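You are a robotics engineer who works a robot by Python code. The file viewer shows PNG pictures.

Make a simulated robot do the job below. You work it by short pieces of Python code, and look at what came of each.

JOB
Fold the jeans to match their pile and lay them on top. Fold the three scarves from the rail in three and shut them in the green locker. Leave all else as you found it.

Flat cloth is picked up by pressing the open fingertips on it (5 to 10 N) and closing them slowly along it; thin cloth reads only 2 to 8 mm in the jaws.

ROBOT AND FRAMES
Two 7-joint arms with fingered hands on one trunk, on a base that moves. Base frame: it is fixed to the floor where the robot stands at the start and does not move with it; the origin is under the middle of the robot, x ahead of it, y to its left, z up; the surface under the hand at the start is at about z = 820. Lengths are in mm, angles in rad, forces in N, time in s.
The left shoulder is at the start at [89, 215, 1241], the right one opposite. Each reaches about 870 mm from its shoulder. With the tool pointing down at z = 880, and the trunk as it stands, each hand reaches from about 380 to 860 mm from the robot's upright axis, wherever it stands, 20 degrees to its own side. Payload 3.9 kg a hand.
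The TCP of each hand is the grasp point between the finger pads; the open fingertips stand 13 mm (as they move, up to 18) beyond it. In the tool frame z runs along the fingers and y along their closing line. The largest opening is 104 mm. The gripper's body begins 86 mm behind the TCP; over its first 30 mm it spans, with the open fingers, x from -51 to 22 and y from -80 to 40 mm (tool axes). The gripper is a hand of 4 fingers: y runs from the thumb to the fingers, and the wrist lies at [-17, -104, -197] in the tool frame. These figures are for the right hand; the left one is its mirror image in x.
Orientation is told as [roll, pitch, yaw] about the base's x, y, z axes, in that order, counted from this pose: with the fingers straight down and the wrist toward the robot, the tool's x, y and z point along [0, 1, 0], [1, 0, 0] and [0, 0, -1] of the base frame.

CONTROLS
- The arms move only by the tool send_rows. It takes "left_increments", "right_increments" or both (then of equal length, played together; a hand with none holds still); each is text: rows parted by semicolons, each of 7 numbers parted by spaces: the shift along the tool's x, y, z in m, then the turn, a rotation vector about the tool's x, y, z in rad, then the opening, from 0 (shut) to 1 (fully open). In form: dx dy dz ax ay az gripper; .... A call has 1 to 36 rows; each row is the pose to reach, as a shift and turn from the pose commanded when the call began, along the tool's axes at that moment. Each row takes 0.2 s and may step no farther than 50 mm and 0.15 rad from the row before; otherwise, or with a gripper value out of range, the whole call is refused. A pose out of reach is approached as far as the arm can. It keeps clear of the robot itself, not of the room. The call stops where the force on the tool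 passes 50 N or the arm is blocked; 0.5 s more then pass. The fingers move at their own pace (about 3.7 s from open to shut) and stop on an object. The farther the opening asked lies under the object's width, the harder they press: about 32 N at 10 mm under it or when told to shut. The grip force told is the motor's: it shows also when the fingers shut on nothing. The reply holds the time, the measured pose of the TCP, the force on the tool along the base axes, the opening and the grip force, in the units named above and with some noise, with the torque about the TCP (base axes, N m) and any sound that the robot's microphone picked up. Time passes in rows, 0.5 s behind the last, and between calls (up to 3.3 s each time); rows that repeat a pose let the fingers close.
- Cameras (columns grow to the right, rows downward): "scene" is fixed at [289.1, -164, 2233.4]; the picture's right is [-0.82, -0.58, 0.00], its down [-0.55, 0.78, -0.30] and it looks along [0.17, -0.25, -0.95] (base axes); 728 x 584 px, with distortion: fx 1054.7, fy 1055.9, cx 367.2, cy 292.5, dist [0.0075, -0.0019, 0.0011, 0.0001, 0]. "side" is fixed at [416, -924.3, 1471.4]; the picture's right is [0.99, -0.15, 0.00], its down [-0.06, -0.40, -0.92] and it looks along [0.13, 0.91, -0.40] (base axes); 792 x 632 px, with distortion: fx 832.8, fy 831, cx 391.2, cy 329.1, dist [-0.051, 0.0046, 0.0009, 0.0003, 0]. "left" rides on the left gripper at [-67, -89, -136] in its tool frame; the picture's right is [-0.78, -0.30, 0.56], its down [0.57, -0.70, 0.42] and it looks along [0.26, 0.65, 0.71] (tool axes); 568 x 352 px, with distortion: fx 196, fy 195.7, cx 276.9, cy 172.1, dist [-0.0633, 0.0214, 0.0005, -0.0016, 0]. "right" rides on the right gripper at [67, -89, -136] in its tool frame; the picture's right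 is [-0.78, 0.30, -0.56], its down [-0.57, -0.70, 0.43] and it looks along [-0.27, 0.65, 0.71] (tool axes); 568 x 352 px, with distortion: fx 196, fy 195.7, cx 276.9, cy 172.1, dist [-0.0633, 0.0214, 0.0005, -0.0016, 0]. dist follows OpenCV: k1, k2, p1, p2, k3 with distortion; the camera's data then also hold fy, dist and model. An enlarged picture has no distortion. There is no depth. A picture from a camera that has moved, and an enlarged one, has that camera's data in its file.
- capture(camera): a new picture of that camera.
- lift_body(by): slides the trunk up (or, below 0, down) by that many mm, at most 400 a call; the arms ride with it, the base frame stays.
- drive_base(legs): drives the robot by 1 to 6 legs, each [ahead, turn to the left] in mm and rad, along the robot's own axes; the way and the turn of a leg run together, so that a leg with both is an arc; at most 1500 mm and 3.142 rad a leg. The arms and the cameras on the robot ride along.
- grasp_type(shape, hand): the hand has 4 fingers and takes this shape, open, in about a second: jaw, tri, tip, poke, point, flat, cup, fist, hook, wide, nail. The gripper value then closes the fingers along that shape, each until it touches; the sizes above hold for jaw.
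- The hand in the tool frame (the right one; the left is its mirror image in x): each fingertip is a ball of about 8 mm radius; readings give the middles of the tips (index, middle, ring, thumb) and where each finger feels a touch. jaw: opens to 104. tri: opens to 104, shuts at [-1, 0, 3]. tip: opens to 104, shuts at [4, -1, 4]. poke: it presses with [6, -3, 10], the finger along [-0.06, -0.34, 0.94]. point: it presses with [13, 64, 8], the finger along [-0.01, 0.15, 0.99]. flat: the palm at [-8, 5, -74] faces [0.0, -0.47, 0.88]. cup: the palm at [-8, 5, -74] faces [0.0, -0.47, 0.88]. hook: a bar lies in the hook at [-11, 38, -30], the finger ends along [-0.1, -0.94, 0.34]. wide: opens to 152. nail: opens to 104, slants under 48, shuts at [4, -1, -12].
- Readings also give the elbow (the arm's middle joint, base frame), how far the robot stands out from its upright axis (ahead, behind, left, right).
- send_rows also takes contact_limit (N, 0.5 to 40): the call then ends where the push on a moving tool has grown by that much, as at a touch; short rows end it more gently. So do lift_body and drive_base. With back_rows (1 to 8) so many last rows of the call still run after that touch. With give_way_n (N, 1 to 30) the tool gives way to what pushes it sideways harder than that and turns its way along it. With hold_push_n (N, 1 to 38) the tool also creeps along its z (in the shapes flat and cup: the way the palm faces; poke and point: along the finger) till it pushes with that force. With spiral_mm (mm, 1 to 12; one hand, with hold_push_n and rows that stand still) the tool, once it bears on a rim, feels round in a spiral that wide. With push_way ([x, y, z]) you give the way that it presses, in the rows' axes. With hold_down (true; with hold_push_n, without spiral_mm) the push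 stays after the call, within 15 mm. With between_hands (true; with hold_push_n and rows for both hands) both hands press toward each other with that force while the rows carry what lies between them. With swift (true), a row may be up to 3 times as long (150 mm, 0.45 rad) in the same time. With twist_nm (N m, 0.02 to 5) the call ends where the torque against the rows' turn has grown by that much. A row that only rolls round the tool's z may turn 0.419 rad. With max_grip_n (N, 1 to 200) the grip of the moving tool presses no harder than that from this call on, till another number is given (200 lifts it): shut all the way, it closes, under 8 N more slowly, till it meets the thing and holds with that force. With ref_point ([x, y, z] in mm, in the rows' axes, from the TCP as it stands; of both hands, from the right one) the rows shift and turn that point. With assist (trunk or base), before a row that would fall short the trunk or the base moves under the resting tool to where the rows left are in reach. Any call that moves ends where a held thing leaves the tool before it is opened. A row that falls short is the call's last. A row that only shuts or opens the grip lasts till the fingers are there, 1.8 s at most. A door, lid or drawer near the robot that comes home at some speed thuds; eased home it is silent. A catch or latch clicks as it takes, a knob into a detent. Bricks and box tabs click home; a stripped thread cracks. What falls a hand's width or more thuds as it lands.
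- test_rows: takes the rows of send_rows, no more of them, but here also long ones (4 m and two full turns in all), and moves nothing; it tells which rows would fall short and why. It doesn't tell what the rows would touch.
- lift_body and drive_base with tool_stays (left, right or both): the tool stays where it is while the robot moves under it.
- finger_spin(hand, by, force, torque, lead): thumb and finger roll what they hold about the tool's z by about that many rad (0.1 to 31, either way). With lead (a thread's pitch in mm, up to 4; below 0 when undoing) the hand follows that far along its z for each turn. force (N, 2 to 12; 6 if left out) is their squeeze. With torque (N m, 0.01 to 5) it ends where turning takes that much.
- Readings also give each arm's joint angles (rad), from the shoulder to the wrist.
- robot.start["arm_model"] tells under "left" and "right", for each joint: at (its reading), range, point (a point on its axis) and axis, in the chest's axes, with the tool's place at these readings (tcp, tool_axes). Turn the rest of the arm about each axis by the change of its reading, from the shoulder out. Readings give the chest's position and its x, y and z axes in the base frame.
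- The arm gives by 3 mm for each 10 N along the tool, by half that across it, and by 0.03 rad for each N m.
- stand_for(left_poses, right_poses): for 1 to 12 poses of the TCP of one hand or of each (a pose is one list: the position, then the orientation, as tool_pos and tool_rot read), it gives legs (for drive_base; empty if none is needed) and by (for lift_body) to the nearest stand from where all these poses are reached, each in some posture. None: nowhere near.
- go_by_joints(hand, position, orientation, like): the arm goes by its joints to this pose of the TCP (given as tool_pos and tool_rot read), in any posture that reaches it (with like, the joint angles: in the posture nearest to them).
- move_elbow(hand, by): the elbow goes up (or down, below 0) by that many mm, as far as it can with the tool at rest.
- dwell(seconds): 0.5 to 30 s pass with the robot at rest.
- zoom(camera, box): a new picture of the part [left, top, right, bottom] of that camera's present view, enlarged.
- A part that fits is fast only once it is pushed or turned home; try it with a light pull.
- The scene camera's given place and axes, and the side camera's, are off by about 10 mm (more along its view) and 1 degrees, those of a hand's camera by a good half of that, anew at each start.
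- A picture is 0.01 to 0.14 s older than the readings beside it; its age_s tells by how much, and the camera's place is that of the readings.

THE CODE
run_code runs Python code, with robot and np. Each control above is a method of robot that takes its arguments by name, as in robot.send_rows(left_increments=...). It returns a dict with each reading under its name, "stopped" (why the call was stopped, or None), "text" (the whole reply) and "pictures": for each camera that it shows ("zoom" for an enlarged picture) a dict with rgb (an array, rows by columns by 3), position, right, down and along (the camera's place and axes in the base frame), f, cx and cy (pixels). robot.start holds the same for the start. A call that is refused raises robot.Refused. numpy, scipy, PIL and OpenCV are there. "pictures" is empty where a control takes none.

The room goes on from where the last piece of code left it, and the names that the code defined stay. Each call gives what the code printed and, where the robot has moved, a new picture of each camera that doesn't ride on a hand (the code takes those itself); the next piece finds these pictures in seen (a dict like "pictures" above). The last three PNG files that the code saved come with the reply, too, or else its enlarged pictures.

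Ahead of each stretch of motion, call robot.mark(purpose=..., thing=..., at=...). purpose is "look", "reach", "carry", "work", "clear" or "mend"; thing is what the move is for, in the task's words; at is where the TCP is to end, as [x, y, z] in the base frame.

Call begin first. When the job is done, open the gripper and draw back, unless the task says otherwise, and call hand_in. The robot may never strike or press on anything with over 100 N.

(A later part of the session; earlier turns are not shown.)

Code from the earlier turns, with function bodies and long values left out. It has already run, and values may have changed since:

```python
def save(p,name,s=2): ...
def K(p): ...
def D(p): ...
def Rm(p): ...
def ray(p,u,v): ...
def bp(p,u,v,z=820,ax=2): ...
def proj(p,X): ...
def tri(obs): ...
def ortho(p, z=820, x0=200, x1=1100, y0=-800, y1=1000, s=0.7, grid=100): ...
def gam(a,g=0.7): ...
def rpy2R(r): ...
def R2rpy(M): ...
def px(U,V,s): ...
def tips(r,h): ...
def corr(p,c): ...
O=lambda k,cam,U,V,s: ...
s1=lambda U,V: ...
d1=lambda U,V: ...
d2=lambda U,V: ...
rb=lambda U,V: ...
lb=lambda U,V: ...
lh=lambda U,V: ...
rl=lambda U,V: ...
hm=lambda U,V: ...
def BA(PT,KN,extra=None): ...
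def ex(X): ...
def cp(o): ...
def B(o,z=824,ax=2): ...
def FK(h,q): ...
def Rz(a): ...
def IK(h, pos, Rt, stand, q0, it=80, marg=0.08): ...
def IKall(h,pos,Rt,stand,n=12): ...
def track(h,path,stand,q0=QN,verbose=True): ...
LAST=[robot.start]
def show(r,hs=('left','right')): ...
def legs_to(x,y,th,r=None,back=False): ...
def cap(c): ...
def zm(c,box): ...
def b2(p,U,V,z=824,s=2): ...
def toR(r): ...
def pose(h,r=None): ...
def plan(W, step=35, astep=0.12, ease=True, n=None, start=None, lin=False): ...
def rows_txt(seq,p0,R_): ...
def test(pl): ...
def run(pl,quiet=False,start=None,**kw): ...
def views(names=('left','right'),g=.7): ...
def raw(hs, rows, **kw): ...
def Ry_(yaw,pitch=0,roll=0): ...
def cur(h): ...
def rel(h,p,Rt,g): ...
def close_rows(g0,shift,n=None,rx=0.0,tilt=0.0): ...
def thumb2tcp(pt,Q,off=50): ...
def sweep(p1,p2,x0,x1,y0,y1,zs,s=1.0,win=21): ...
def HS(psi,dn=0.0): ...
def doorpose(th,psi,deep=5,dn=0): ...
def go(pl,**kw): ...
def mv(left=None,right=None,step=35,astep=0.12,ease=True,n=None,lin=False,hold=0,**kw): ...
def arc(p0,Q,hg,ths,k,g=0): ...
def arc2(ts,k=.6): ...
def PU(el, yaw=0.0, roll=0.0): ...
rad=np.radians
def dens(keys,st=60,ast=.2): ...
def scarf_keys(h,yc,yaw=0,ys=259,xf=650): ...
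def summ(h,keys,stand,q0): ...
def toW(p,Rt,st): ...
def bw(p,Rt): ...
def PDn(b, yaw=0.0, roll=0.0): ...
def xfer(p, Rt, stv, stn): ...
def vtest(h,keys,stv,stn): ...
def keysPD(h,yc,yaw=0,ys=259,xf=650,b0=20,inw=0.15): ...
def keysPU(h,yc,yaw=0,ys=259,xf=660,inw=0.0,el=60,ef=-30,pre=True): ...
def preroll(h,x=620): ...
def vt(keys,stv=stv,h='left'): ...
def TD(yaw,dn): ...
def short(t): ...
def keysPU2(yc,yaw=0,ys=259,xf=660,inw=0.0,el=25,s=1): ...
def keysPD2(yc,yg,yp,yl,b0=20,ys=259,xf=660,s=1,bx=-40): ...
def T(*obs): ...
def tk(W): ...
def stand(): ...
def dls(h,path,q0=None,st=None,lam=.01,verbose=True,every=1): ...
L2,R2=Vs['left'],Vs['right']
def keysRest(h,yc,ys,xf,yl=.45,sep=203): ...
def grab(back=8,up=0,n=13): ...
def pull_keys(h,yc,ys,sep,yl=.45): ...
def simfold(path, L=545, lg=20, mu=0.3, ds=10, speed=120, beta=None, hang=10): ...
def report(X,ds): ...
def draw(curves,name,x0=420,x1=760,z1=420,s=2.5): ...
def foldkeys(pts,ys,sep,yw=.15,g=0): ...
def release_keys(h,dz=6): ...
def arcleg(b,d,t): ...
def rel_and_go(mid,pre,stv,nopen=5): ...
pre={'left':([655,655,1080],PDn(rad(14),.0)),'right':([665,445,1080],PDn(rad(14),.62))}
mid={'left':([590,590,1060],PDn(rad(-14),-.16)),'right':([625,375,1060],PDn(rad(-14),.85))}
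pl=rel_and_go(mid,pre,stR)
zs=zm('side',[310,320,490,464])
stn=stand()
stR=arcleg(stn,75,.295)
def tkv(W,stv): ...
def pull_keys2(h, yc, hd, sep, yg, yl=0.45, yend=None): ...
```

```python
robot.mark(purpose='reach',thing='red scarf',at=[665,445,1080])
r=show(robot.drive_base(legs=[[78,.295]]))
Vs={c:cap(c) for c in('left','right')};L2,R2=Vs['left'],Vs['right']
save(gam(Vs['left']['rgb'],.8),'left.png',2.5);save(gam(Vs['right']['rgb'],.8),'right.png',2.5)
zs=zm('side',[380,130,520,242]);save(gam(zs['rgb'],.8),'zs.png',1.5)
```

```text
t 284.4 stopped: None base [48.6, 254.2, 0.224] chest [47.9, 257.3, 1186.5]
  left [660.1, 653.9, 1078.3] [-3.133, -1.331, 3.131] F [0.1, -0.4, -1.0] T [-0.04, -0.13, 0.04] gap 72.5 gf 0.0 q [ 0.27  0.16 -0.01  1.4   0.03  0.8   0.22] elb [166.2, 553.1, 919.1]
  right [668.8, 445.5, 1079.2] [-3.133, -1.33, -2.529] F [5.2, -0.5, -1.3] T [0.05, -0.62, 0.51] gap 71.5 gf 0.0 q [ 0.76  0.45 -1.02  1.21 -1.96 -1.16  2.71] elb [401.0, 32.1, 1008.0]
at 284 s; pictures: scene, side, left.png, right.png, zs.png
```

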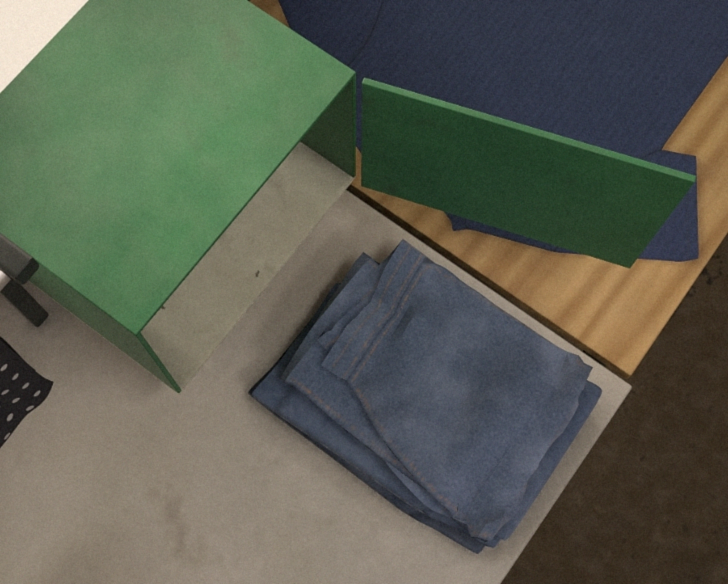

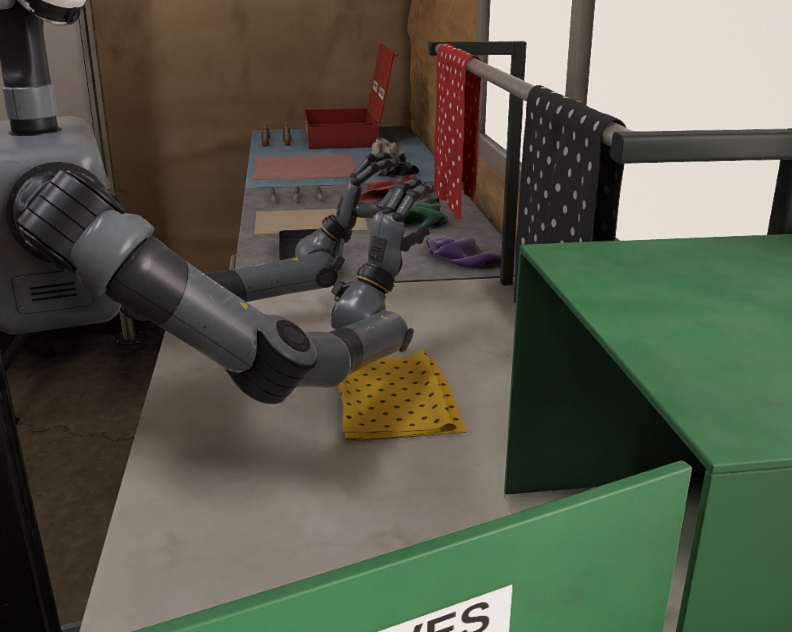

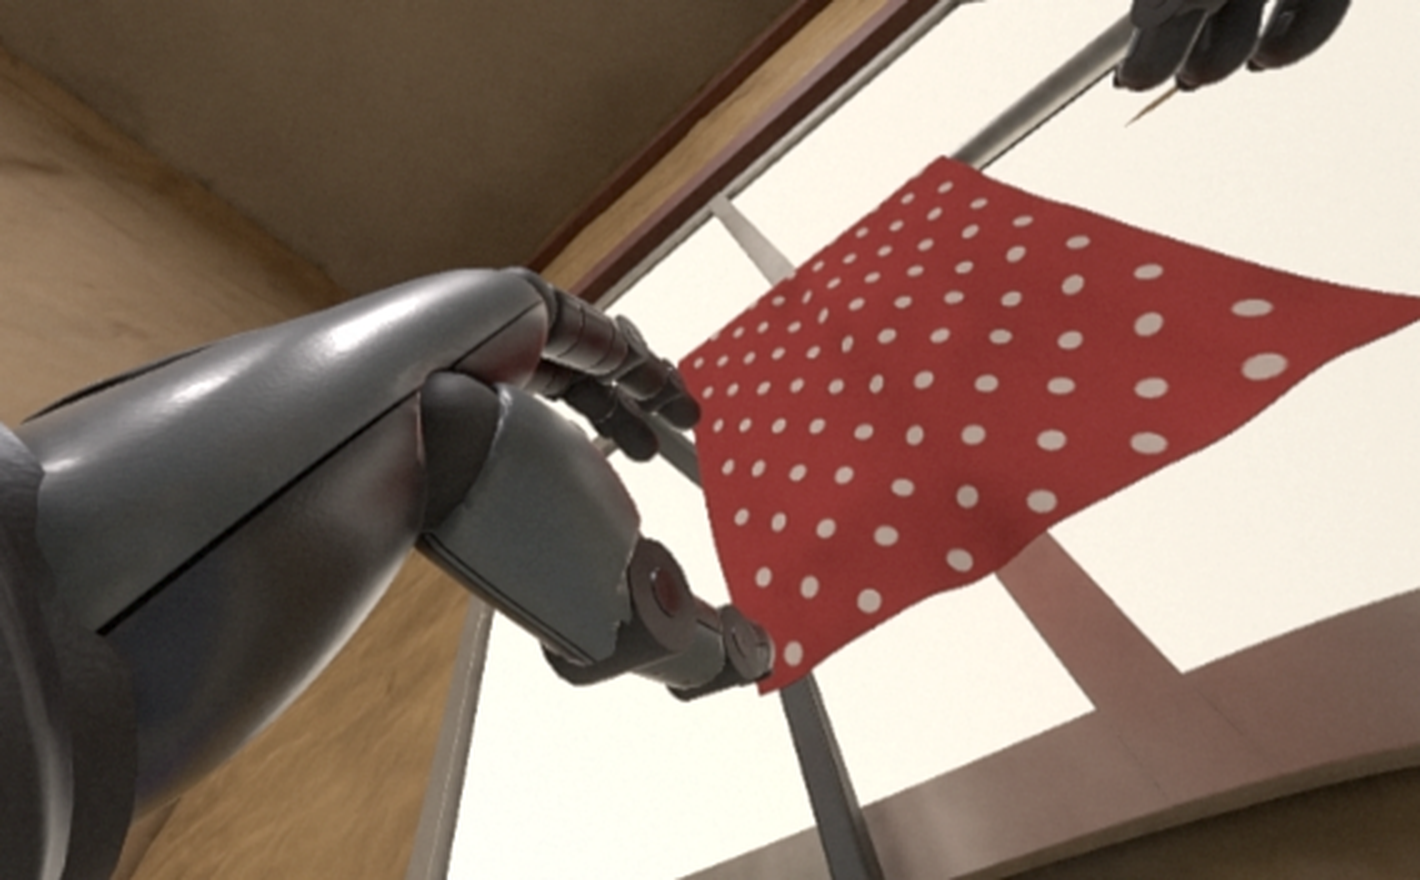

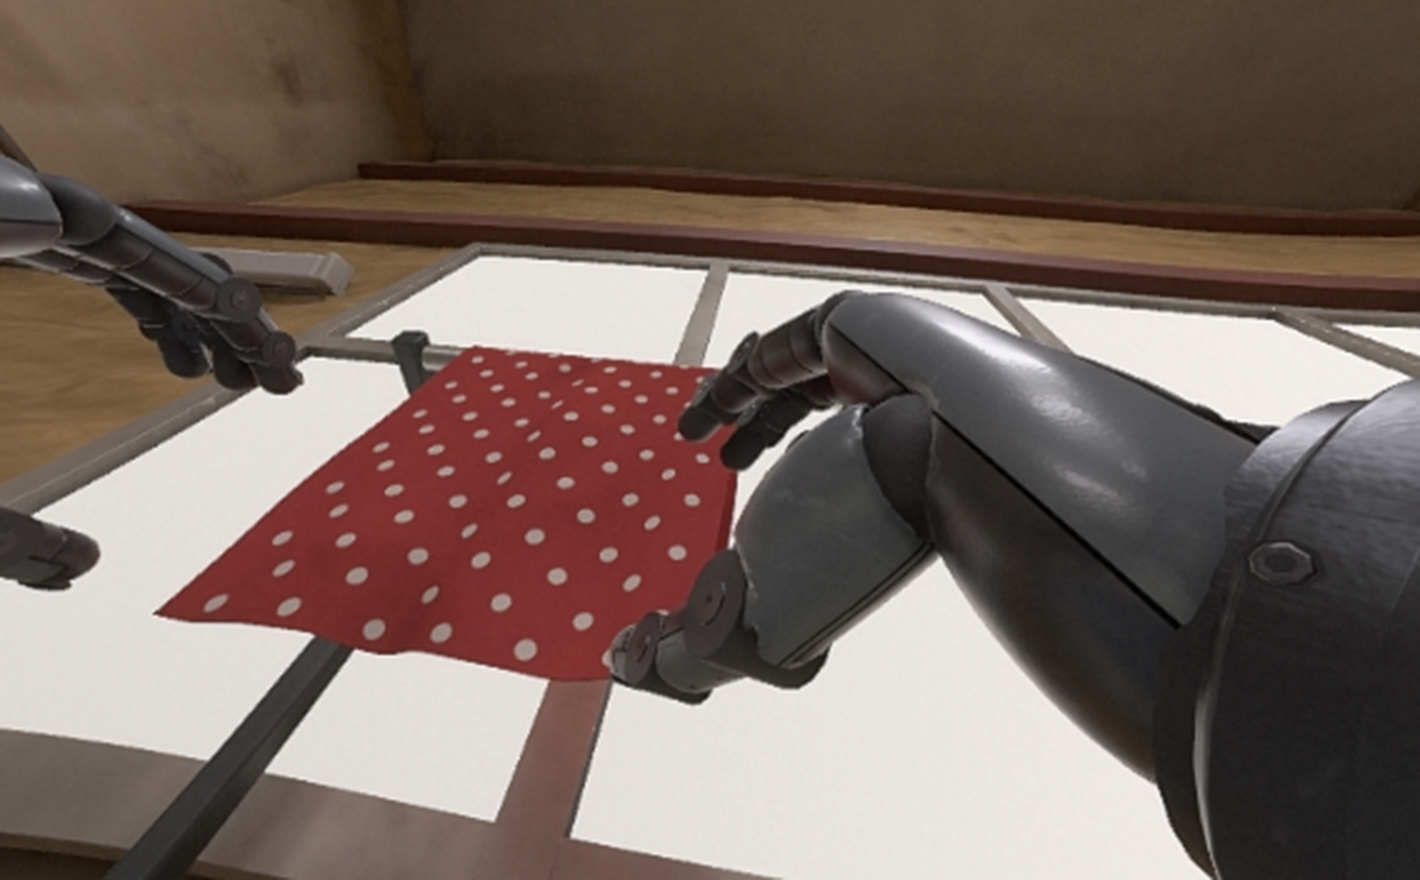

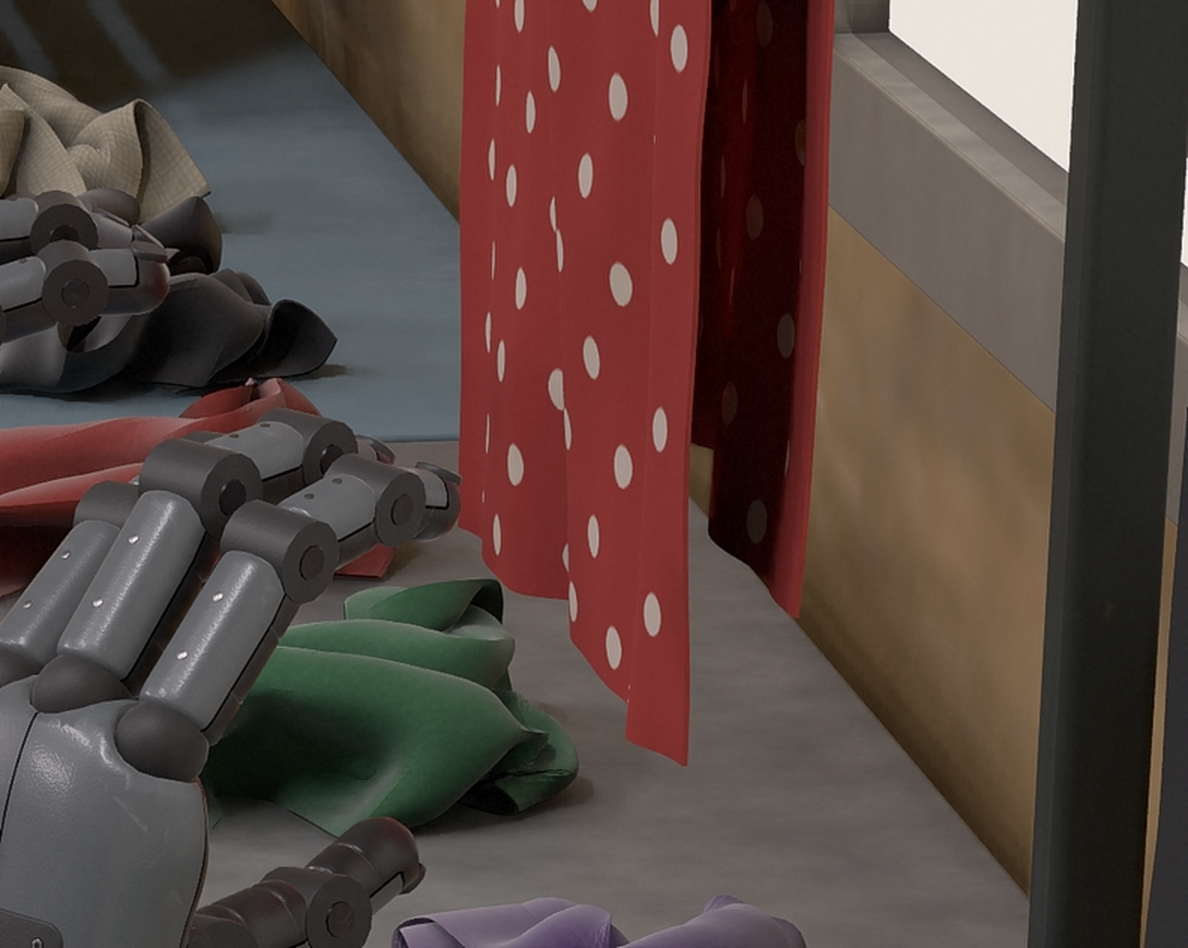

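```python
for a,b in (((760,694),(154,614)),((793,653),(215,602)),((869,600),(288,606)),((959,560),(373,629)),((1041,500),(440,632)),((1148,443),(525,650)),((1264,366),(608,659))):
    print(T((L2,*a,2.5),(R2,*b,2.5)))
for x in(730,735,740): print(x,bp(L2,*px(1460,301,2.5),x,0).round(0),bp(L2,*px(1300,283,2.5),x,0).round(0))
print('side front',bp(zs,*px(687,766,1.5),440,1).round(0),'back',bp(zs,*px(798,617,1.5),440,1).round(0))
print(proj(zs,tips(LAST[0],'right'))*1.5)
```

```text
(array([ 744.4,  688. , 1051.6]), [1.2, 1.2])
(array([ 746.3,  669.1, 1062.1]), [0.8, 0.8])
(array([ 741.5,  629.1, 1064. ]), [0.8, 0.8])
(array([ 753.2,  592. , 1066.6]), [0.8, 0.8])
(array([ 744.9,  555.4, 1066.8]), [0.9, 0.9])
(array([ 747.4,  515.4, 1066.9]), [0.9, 0.9])
(array([ 741.6,  477. , 1066.9]), [1.5, 1.5])
730 [ 730.  449. 1054.] [ 730.  455. 1081.]
735 [ 735.  445. 1056.] [ 735.  451. 1084.]
740 [ 740.  441. 1059.] [ 740.  447. 1087.]
side front [ 736.  440. 1060.] back [ 758.  440. 1090.]
[[307.099 468.282]
 [384.032 488.793]
 [455.407 513.401]
 [410.455 870.908]]
at 284 s; pictures: none, as the robot has not moved
```

```python
G={'left':([748,665,1071],PDn(rad(20),.0),.68),'right':([745,463,1077],PDn(rad(20),.3),.68)}
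W={'left':[G['left']]+pull_keys2('left',564,.22,201,-.05,-.15,430),'right':[G['right']]+pull_keys2('right',564,.22,201,.4,.55,430)}
print(tkv(W,stand()))
pl=plan({h:[G[h]] for h in G},16,.08)
for h in pl:
    p,Q,_=pl[h][-1];pl[h]+=[(p+np.array([-9,0,0])*min(1,(i+1)/10),Q,0) for i in range(13)]
robot.mark(purpose='reach',thing='red scarf',at=[736,463,1077])
r=go(pl)
Vs={c:cap(c) for c in('left','right')}
save(gam(Vs['left']['rgb'],.7),'left.png',2);save(gam(Vs['right']['rgb'],.7),'right.png',2)
zs=zm('side',[380,130,520,242]);save(gam(zs['rgb'],.8),'zs.png',1.5)
```

```text
every row is in reach
left 
t 292.5 stopped: None base [48.6, 254.2, 0.224] chest [47.2, 256.6, 1186.4]
  left [738.2, 665.2, 1071.2] [3.135, -1.22, -3.138] F [-0.1, -2.7, -0.4] T [-0.04, -0.04, 0.06] gap 0.0 gf 32.5 q [ 0.67  0.24 -0.16  0.77  0.28  1.17  0.12] elb [267.0, 575.0, 985.9]
  right [735.3, 462.6, 1078.1] [3.137, -1.224, -2.838] F [6.6, 1.6, -1.8] T [0.01, -0.87, 0.39] gap 0.0 gf 32.2 q [ 0.94  0.1  -0.93  0.59 -1.99 -1.4   2.65] elb [402.8, 145.0, 1028.0]
  + left_mean force [-0.1, -2.14, -0.4]
  + right_mean force [6.26, 1.19, -1.71]
  + left joints allow a turn about the tool's z of [2.793, -1.222]
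  + right joints allow a turn about the tool's z of [0.349, -1.745]
at 293 s; pictures: scene, side, left.png, right.png, zs.png
```

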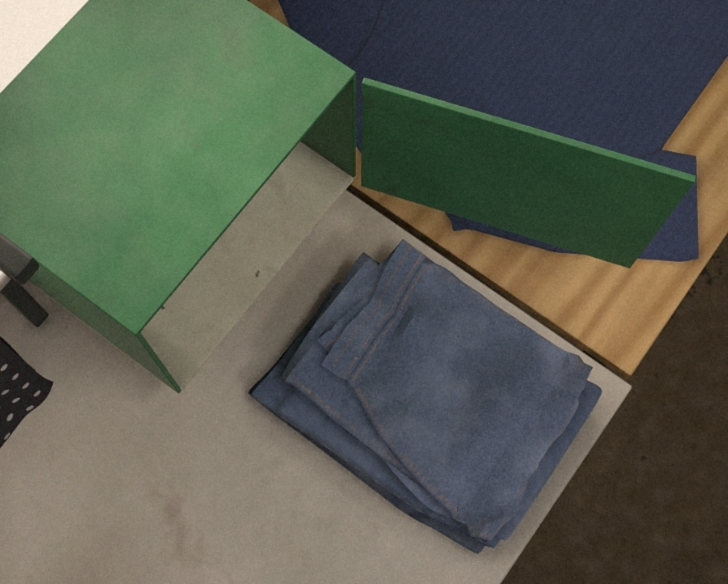

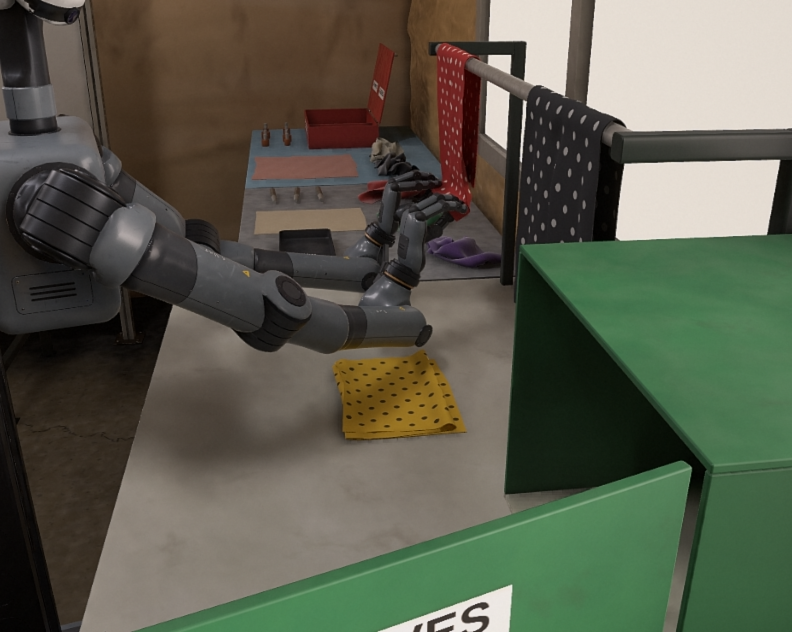

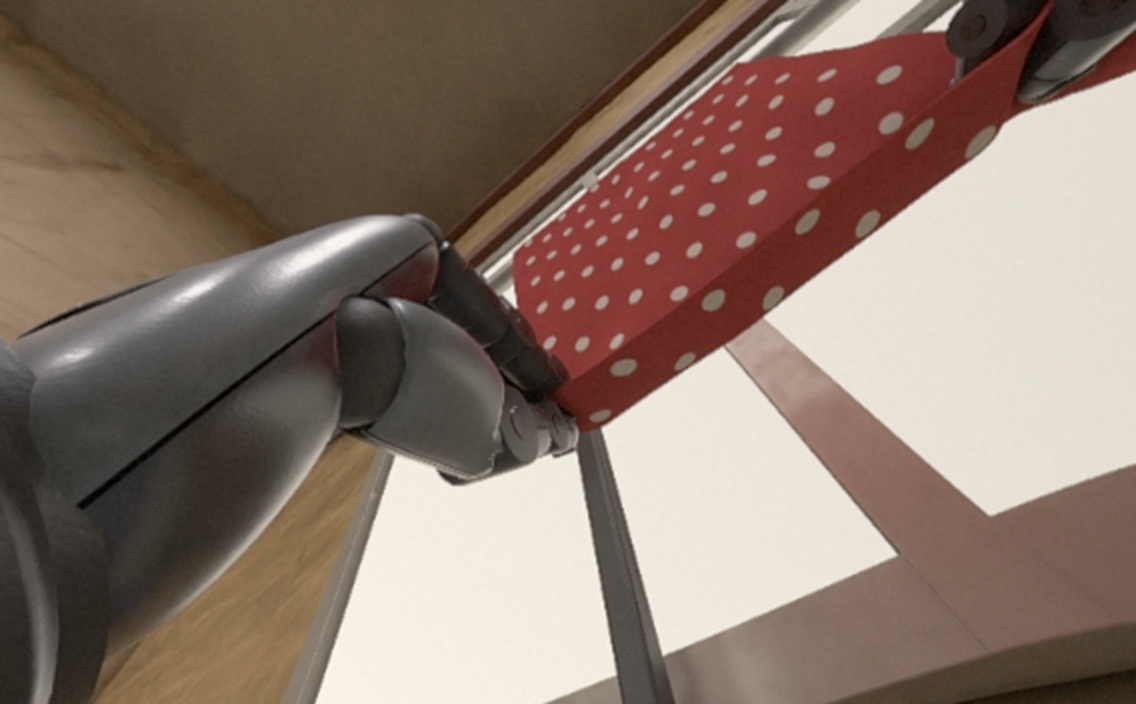

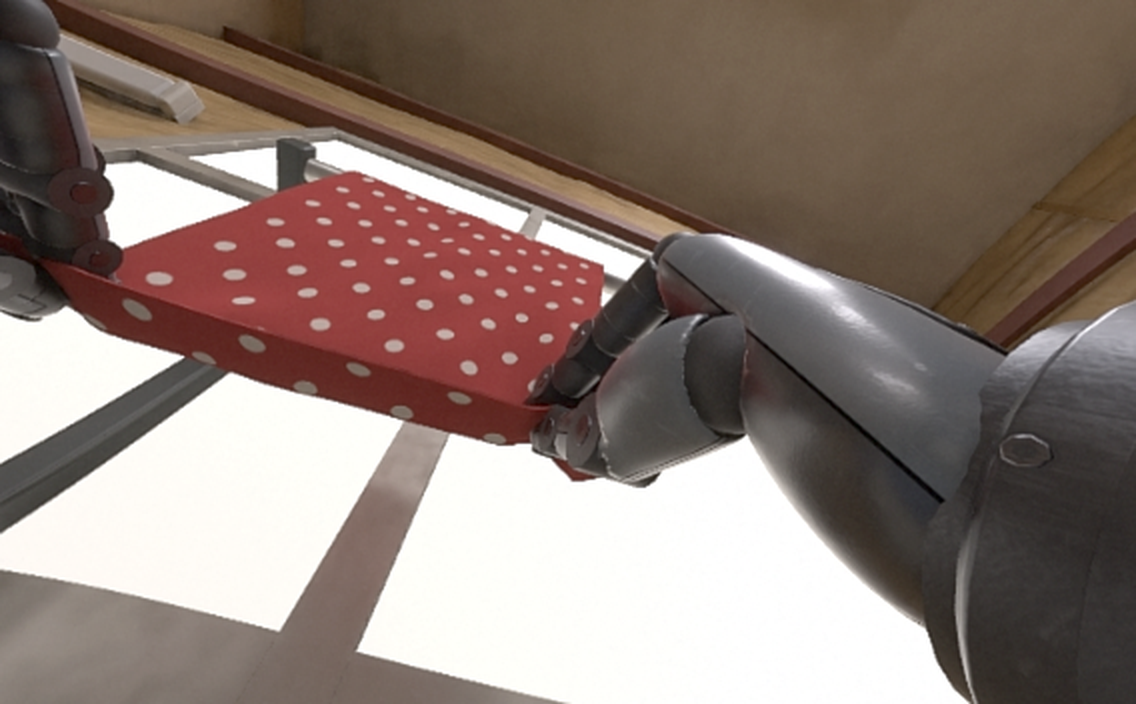

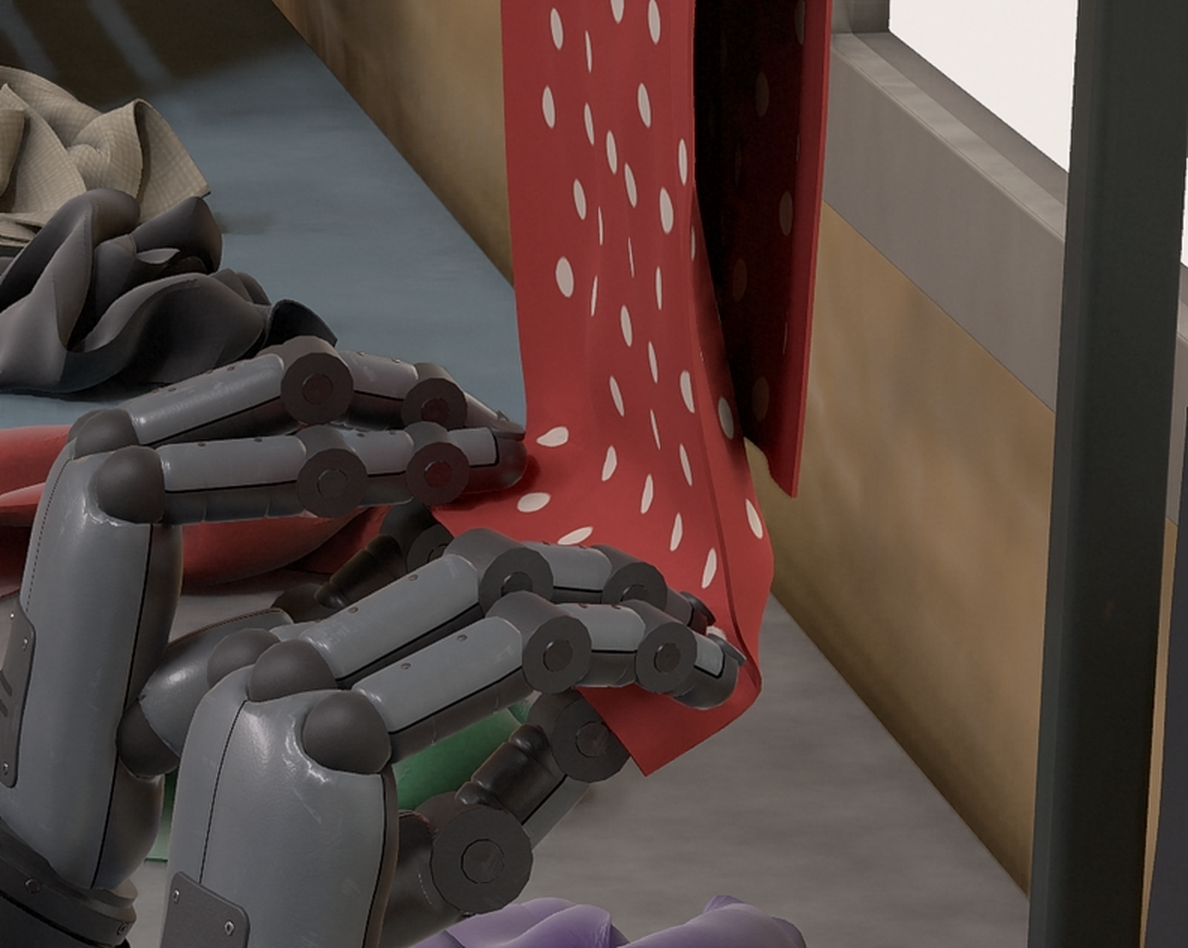

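```python
stC=(-33,251,-0.05,1186.4)
def pull3(sep,ygs,yls,xe=600):
    stn=stand();W={}
    pc=(pose('left')[0]+pose('right')[0])/2;dth=stn[2]-stC[2]
    ce,_=xfer([xe,256,1430],np.eye(3),stC,stn)
    for h,s in(('left',1),('right',-1)):
        def P_(x,f,z,fr): return np.array([x,pc[1]+(ce[1]-pc[1])*f,z])+Rz(dth*fr)@np.array([0,s*sep/2,0])
        W[h]=[(P_(685,.03,1140,0),PDn(rad(12),ygs[h]),0),(P_(640,.15,1320,0),PDn(rad(5),yls[h]),0),(P_(605,.4,1600,.1),PDn(rad(10),.5*yls[h]+.5*(dth*.7-s*.25)),0),
              (P_(575,.6,1800,.3),PDn(rad(14),dth*.7-s*.25),0),(P_(585,.8,1660,.7),PDn(rad(2),dth*.85-s*.2),0),(P_(ce[0],1,1430,1),PDn(rad(-20),dth-s*.15),0)]
    return plan(W,38,.1)
pl=pull3(199,{'left':-.08,'right':.4},{'left':-.16,'right':.55})
print(len(pl['left']),[pl[h][-1][0].round() for h in pl])
robot.mark(purpose='carry',thing='red scarf',at=[600,156,1430])
r=go(pl)
if r and not r['stopped']:
    zs=cap('side');save(gam(zs['rgb'],.8),'zs.png',1.3)
    print(tkv(foldkeys([(668,1368,-28),(484,1184,-60),(700,995,-50),(538,850,-58)],256,199),stC))
```

```text
33 [array([ 628.,  528., 1430.]), array([ 682.,  337., 1430.])]
t 299.7 stopped: None base [48.6, 254.2, 0.224] chest [47.2, 256.7, 1184.8]
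  left [629.7, 527.9, 1430.8] [-0.002, -1.222, 0.133] F [0.2, -1.8, -0.5] T [0.03, -0.04, 0.03] gap 0.0 gf 31.6 q [ 1.01  0.56 -0.25  2.04 -0.03 -1.14  0.69] elb [308.0, 647.1, 1095.1]
  right [680.8, 336.7, 1428.6] [0.0, -1.225, 0.427] F [2.8, 1.6, 0.5] T [-0.03, 0.03, 0.3] gap 0.0 gf 31.6 q [ 1.11  0.63 -0.44  1.98 -0.03 -1.07  0.89] elb [459.9, 16.0, 1125.2]
  + left joints allow a turn about the tool's z of [4.189, -1.222]
  + right joints allow a turn about the tool's z of [1.92, -4.189]
every row is in reach
left
at 301 s; pictures: scene, side, zs.png
```

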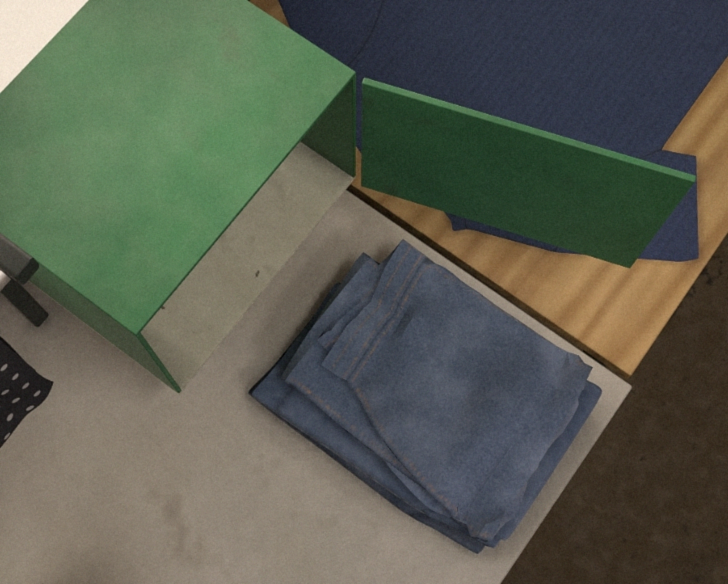

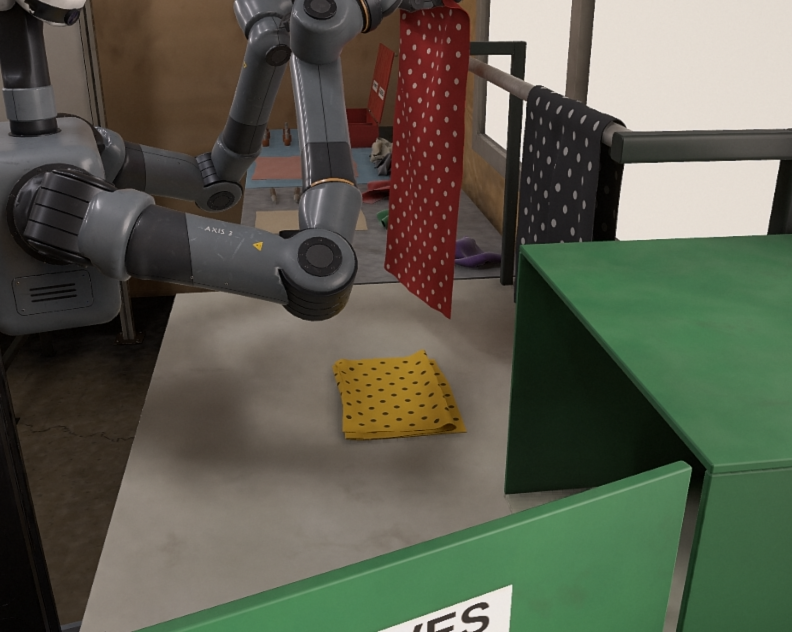

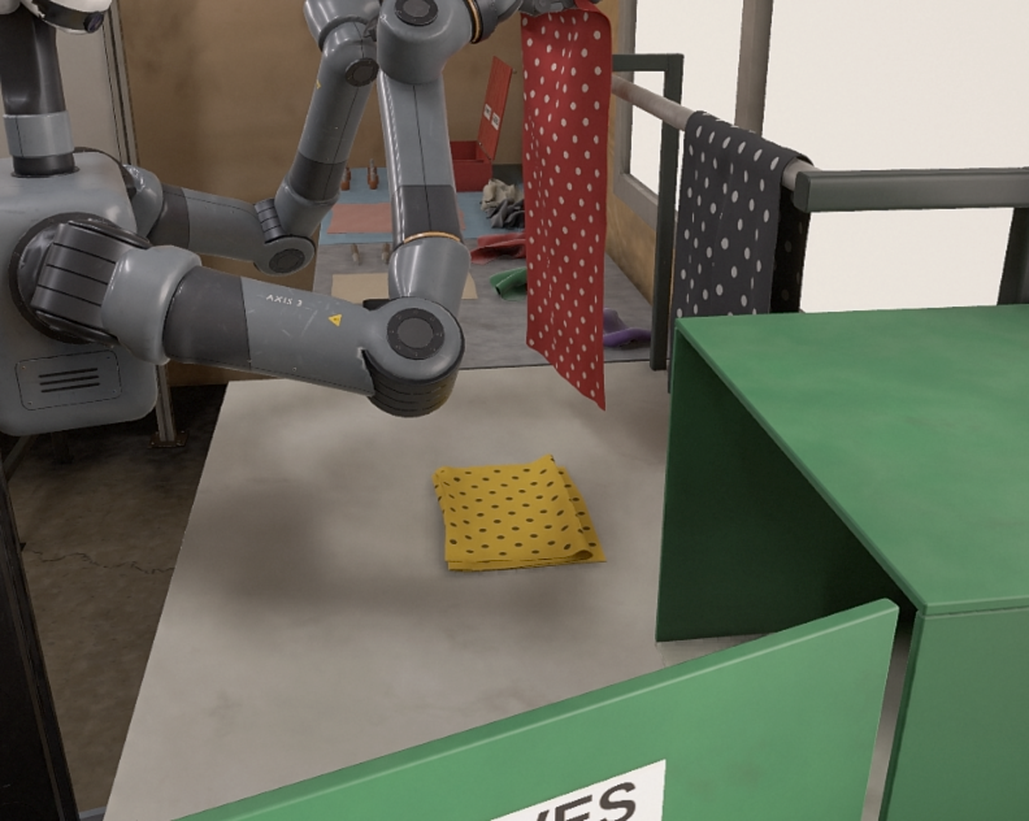

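```python
robot.mark(purpose='carry',thing='red scarf',at=[600,156,1430])
r=show(robot.drive_base(legs=[[-80,-.274]]))
```

```text
t 302.9 stopped: None base [-34.2, 251.8, -0.047] chest [-31.7, 249.1, 1184.8]
  left [602.4, 353.9, 1430.3] [0.002, -1.222, -0.143] F [-0.1, -2.1, -0.2] T [0.02, -0.01, 0.07] gap 0.0 gf 31.6 q [ 1.01  0.56 -0.25  2.04 -0.03 -1.14  0.69] elb [323.8, 554.9, 1094.1]
  right [599.9, 156.1, 1429.6] [0.0, -1.225, 0.155] F [2.9, 0.6, -0.4] T [0.0, -0.1, 0.34] gap 0.0 gf 32.1 q [ 1.11  0.63 -0.44  1.97 -0.03 -1.07  0.89] elb [300.9, -94.1, 1126.2]
at 303 s; pictures: scene, side
```

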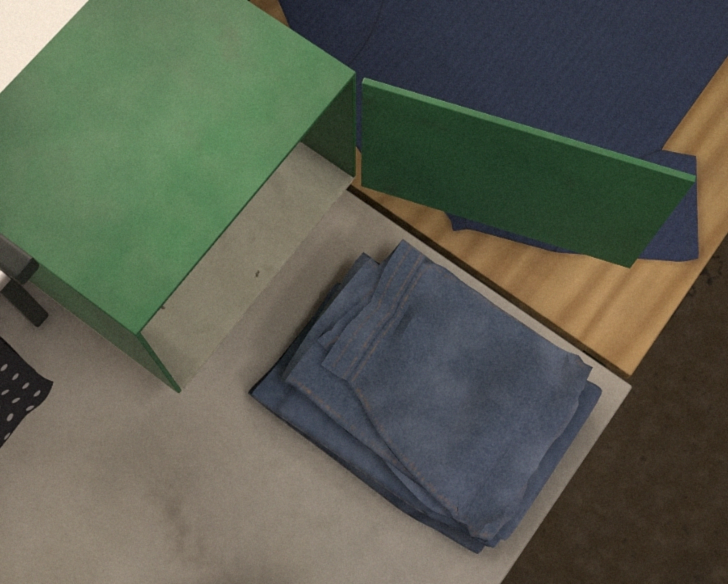

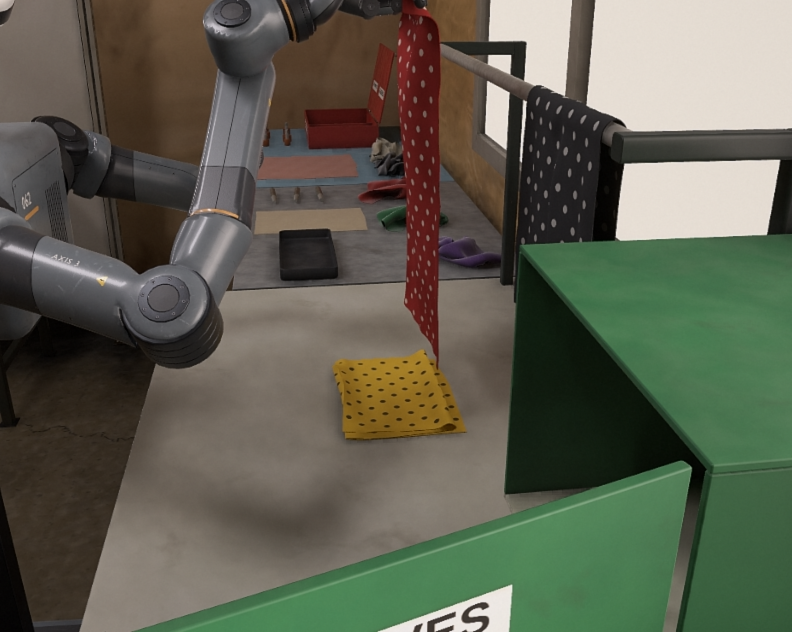

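```python
zs=zm('side',[300,260,530,444]);save(gam(zs['rgb'],.8),'zs.png',1.6)
Vs={c:cap(c) for c in('left','right')}
save(gam(Vs['left']['rgb'],.7),'left.png',2);save(gam(Vs['right']['rgb'],.7),'right.png',2)
```

```text
at 306 s; pictures: zs.png, left.png, right.png
```

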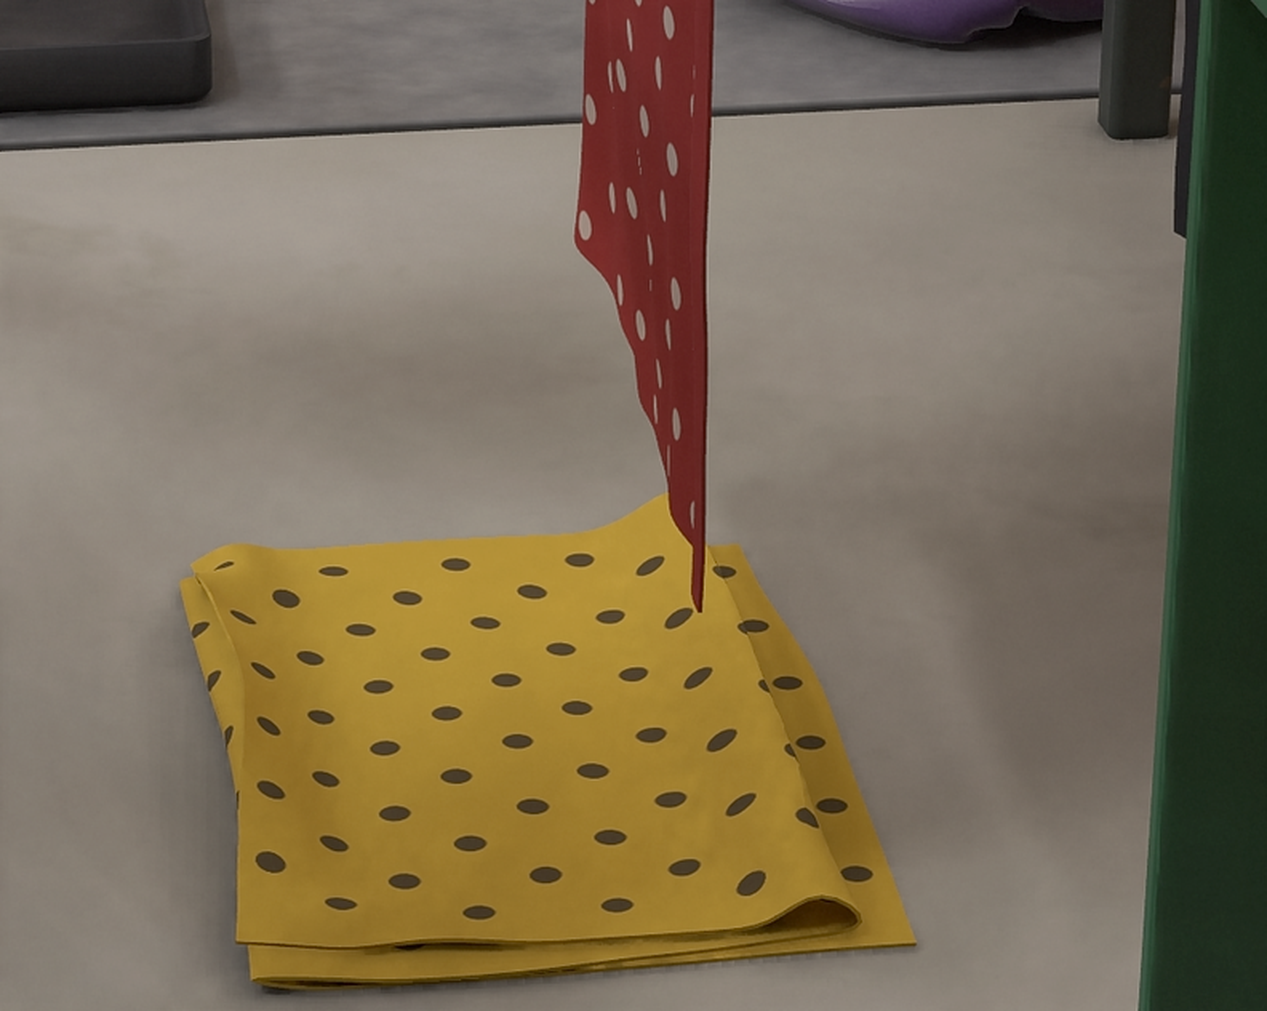

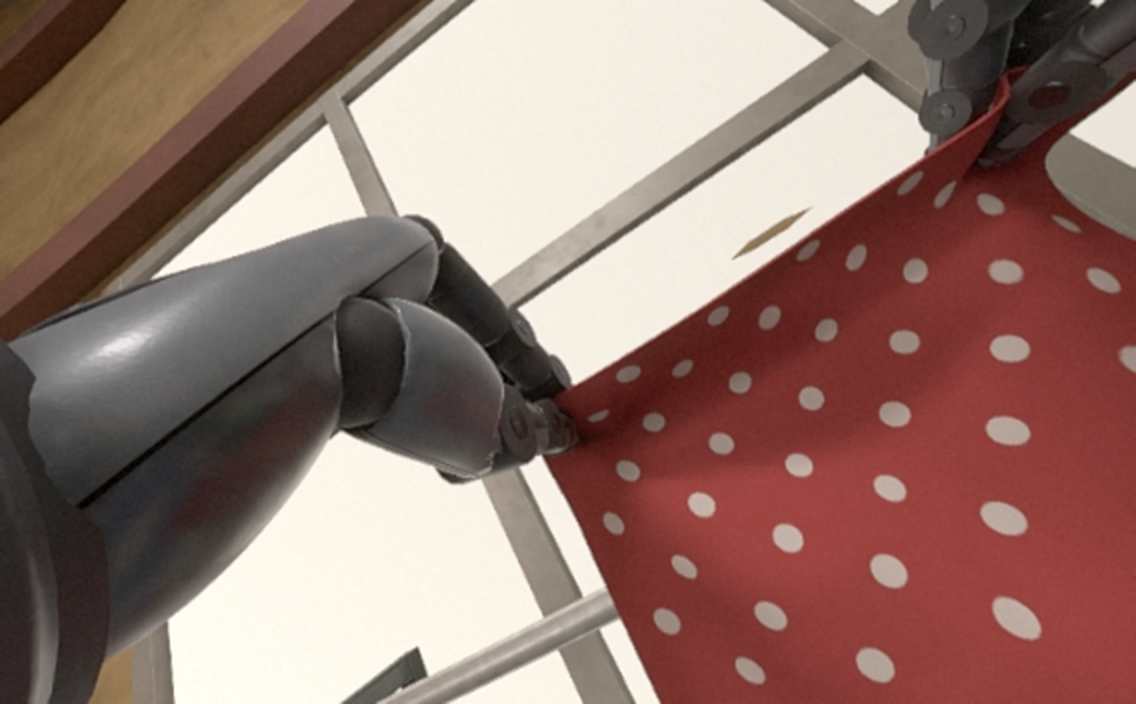

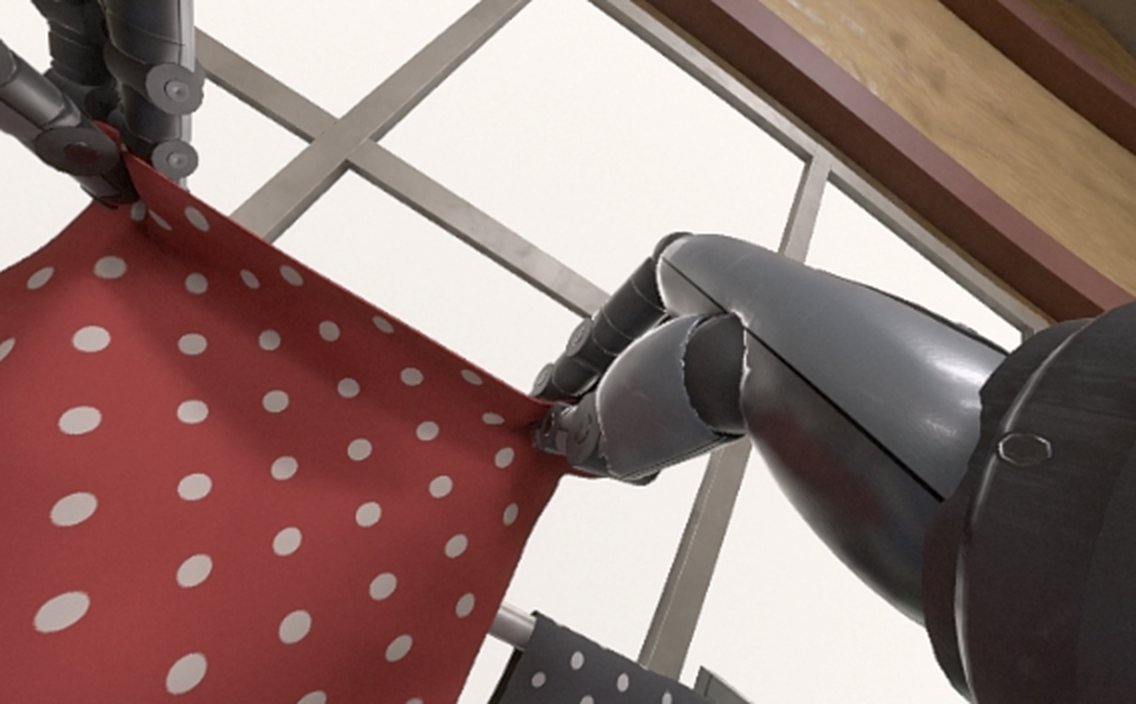

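```python
print('near bottom',bp(zs,*px(700,611,1.6),127,1).round(0),'far bottom',bp(zs,*px(575,243,1.6),378,1).round(0))
```

```text
near bottom [619. 127. 931.] far bottom [626. 378. 934.]
at 306 s; pictures: none, as the robot has not moved
```

```python
def foldplan(pts,ys,sep,lead=None,step=22):
    st_=None;out={'left':[],'right':[]}
    if lead:
        a=plan(foldkeys([lead],ys,sep),n=7)
        st_={h:a[h][-1][:2] for h in a};out=a
    b=plan(foldkeys(pts,ys,sep),step,.1,start=st_)
    return {h:out[h]+b[h] for h in b}
pl=foldplan([(658,1337,-32),(633,1318,-36),(484,1184,-60),(486,1166,-60),(703,995,-50),(704,980,-50)],254,193,lead=(668,1366,-28))
print(len(pl['left']))
robot.mark(purpose='work',thing='red scarf',at=[704,157,980])
r=go(pl)
zs=zm('side',[320,270,540,446]);save(gam(zs['rgb'],.8),'zs.png',1.6)
```

```text
35
t 314.1 stopped: None base [-34.1, 251.8, -0.047] chest [-32.1, 249.1, 1184.3]
  left [702.8, 351.1, 981.1] [0.0, -0.696, -0.152] F [0.2, -0.2, -0.3] T [0.02, -0.03, -0.01] gap 0.0 gf 31.5 q [ 0.43  0.36 -0.42  1.66 -0.23 -0.71  0.74] elb [207.0, 540.0, 947.8]
  right [703.6, 157.7, 980.2] [0.005, -0.698, 0.15] F [0.8, -0.5, 0.6] T [0.01, 0.14, 0.15] gap 0.0 gf 31.6 q [ 0.64  0.48 -0.72  1.55 -0.26 -0.69  1.08] elb [223.0, -81.9, 990.2]
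  + left joints allow a turn about the tool's z of [1.047, -1.047]
  + right joints allow a turn about the tool's z of [1.047, -6.109]
at 314 s; pictures: scene, side, zs.png
```

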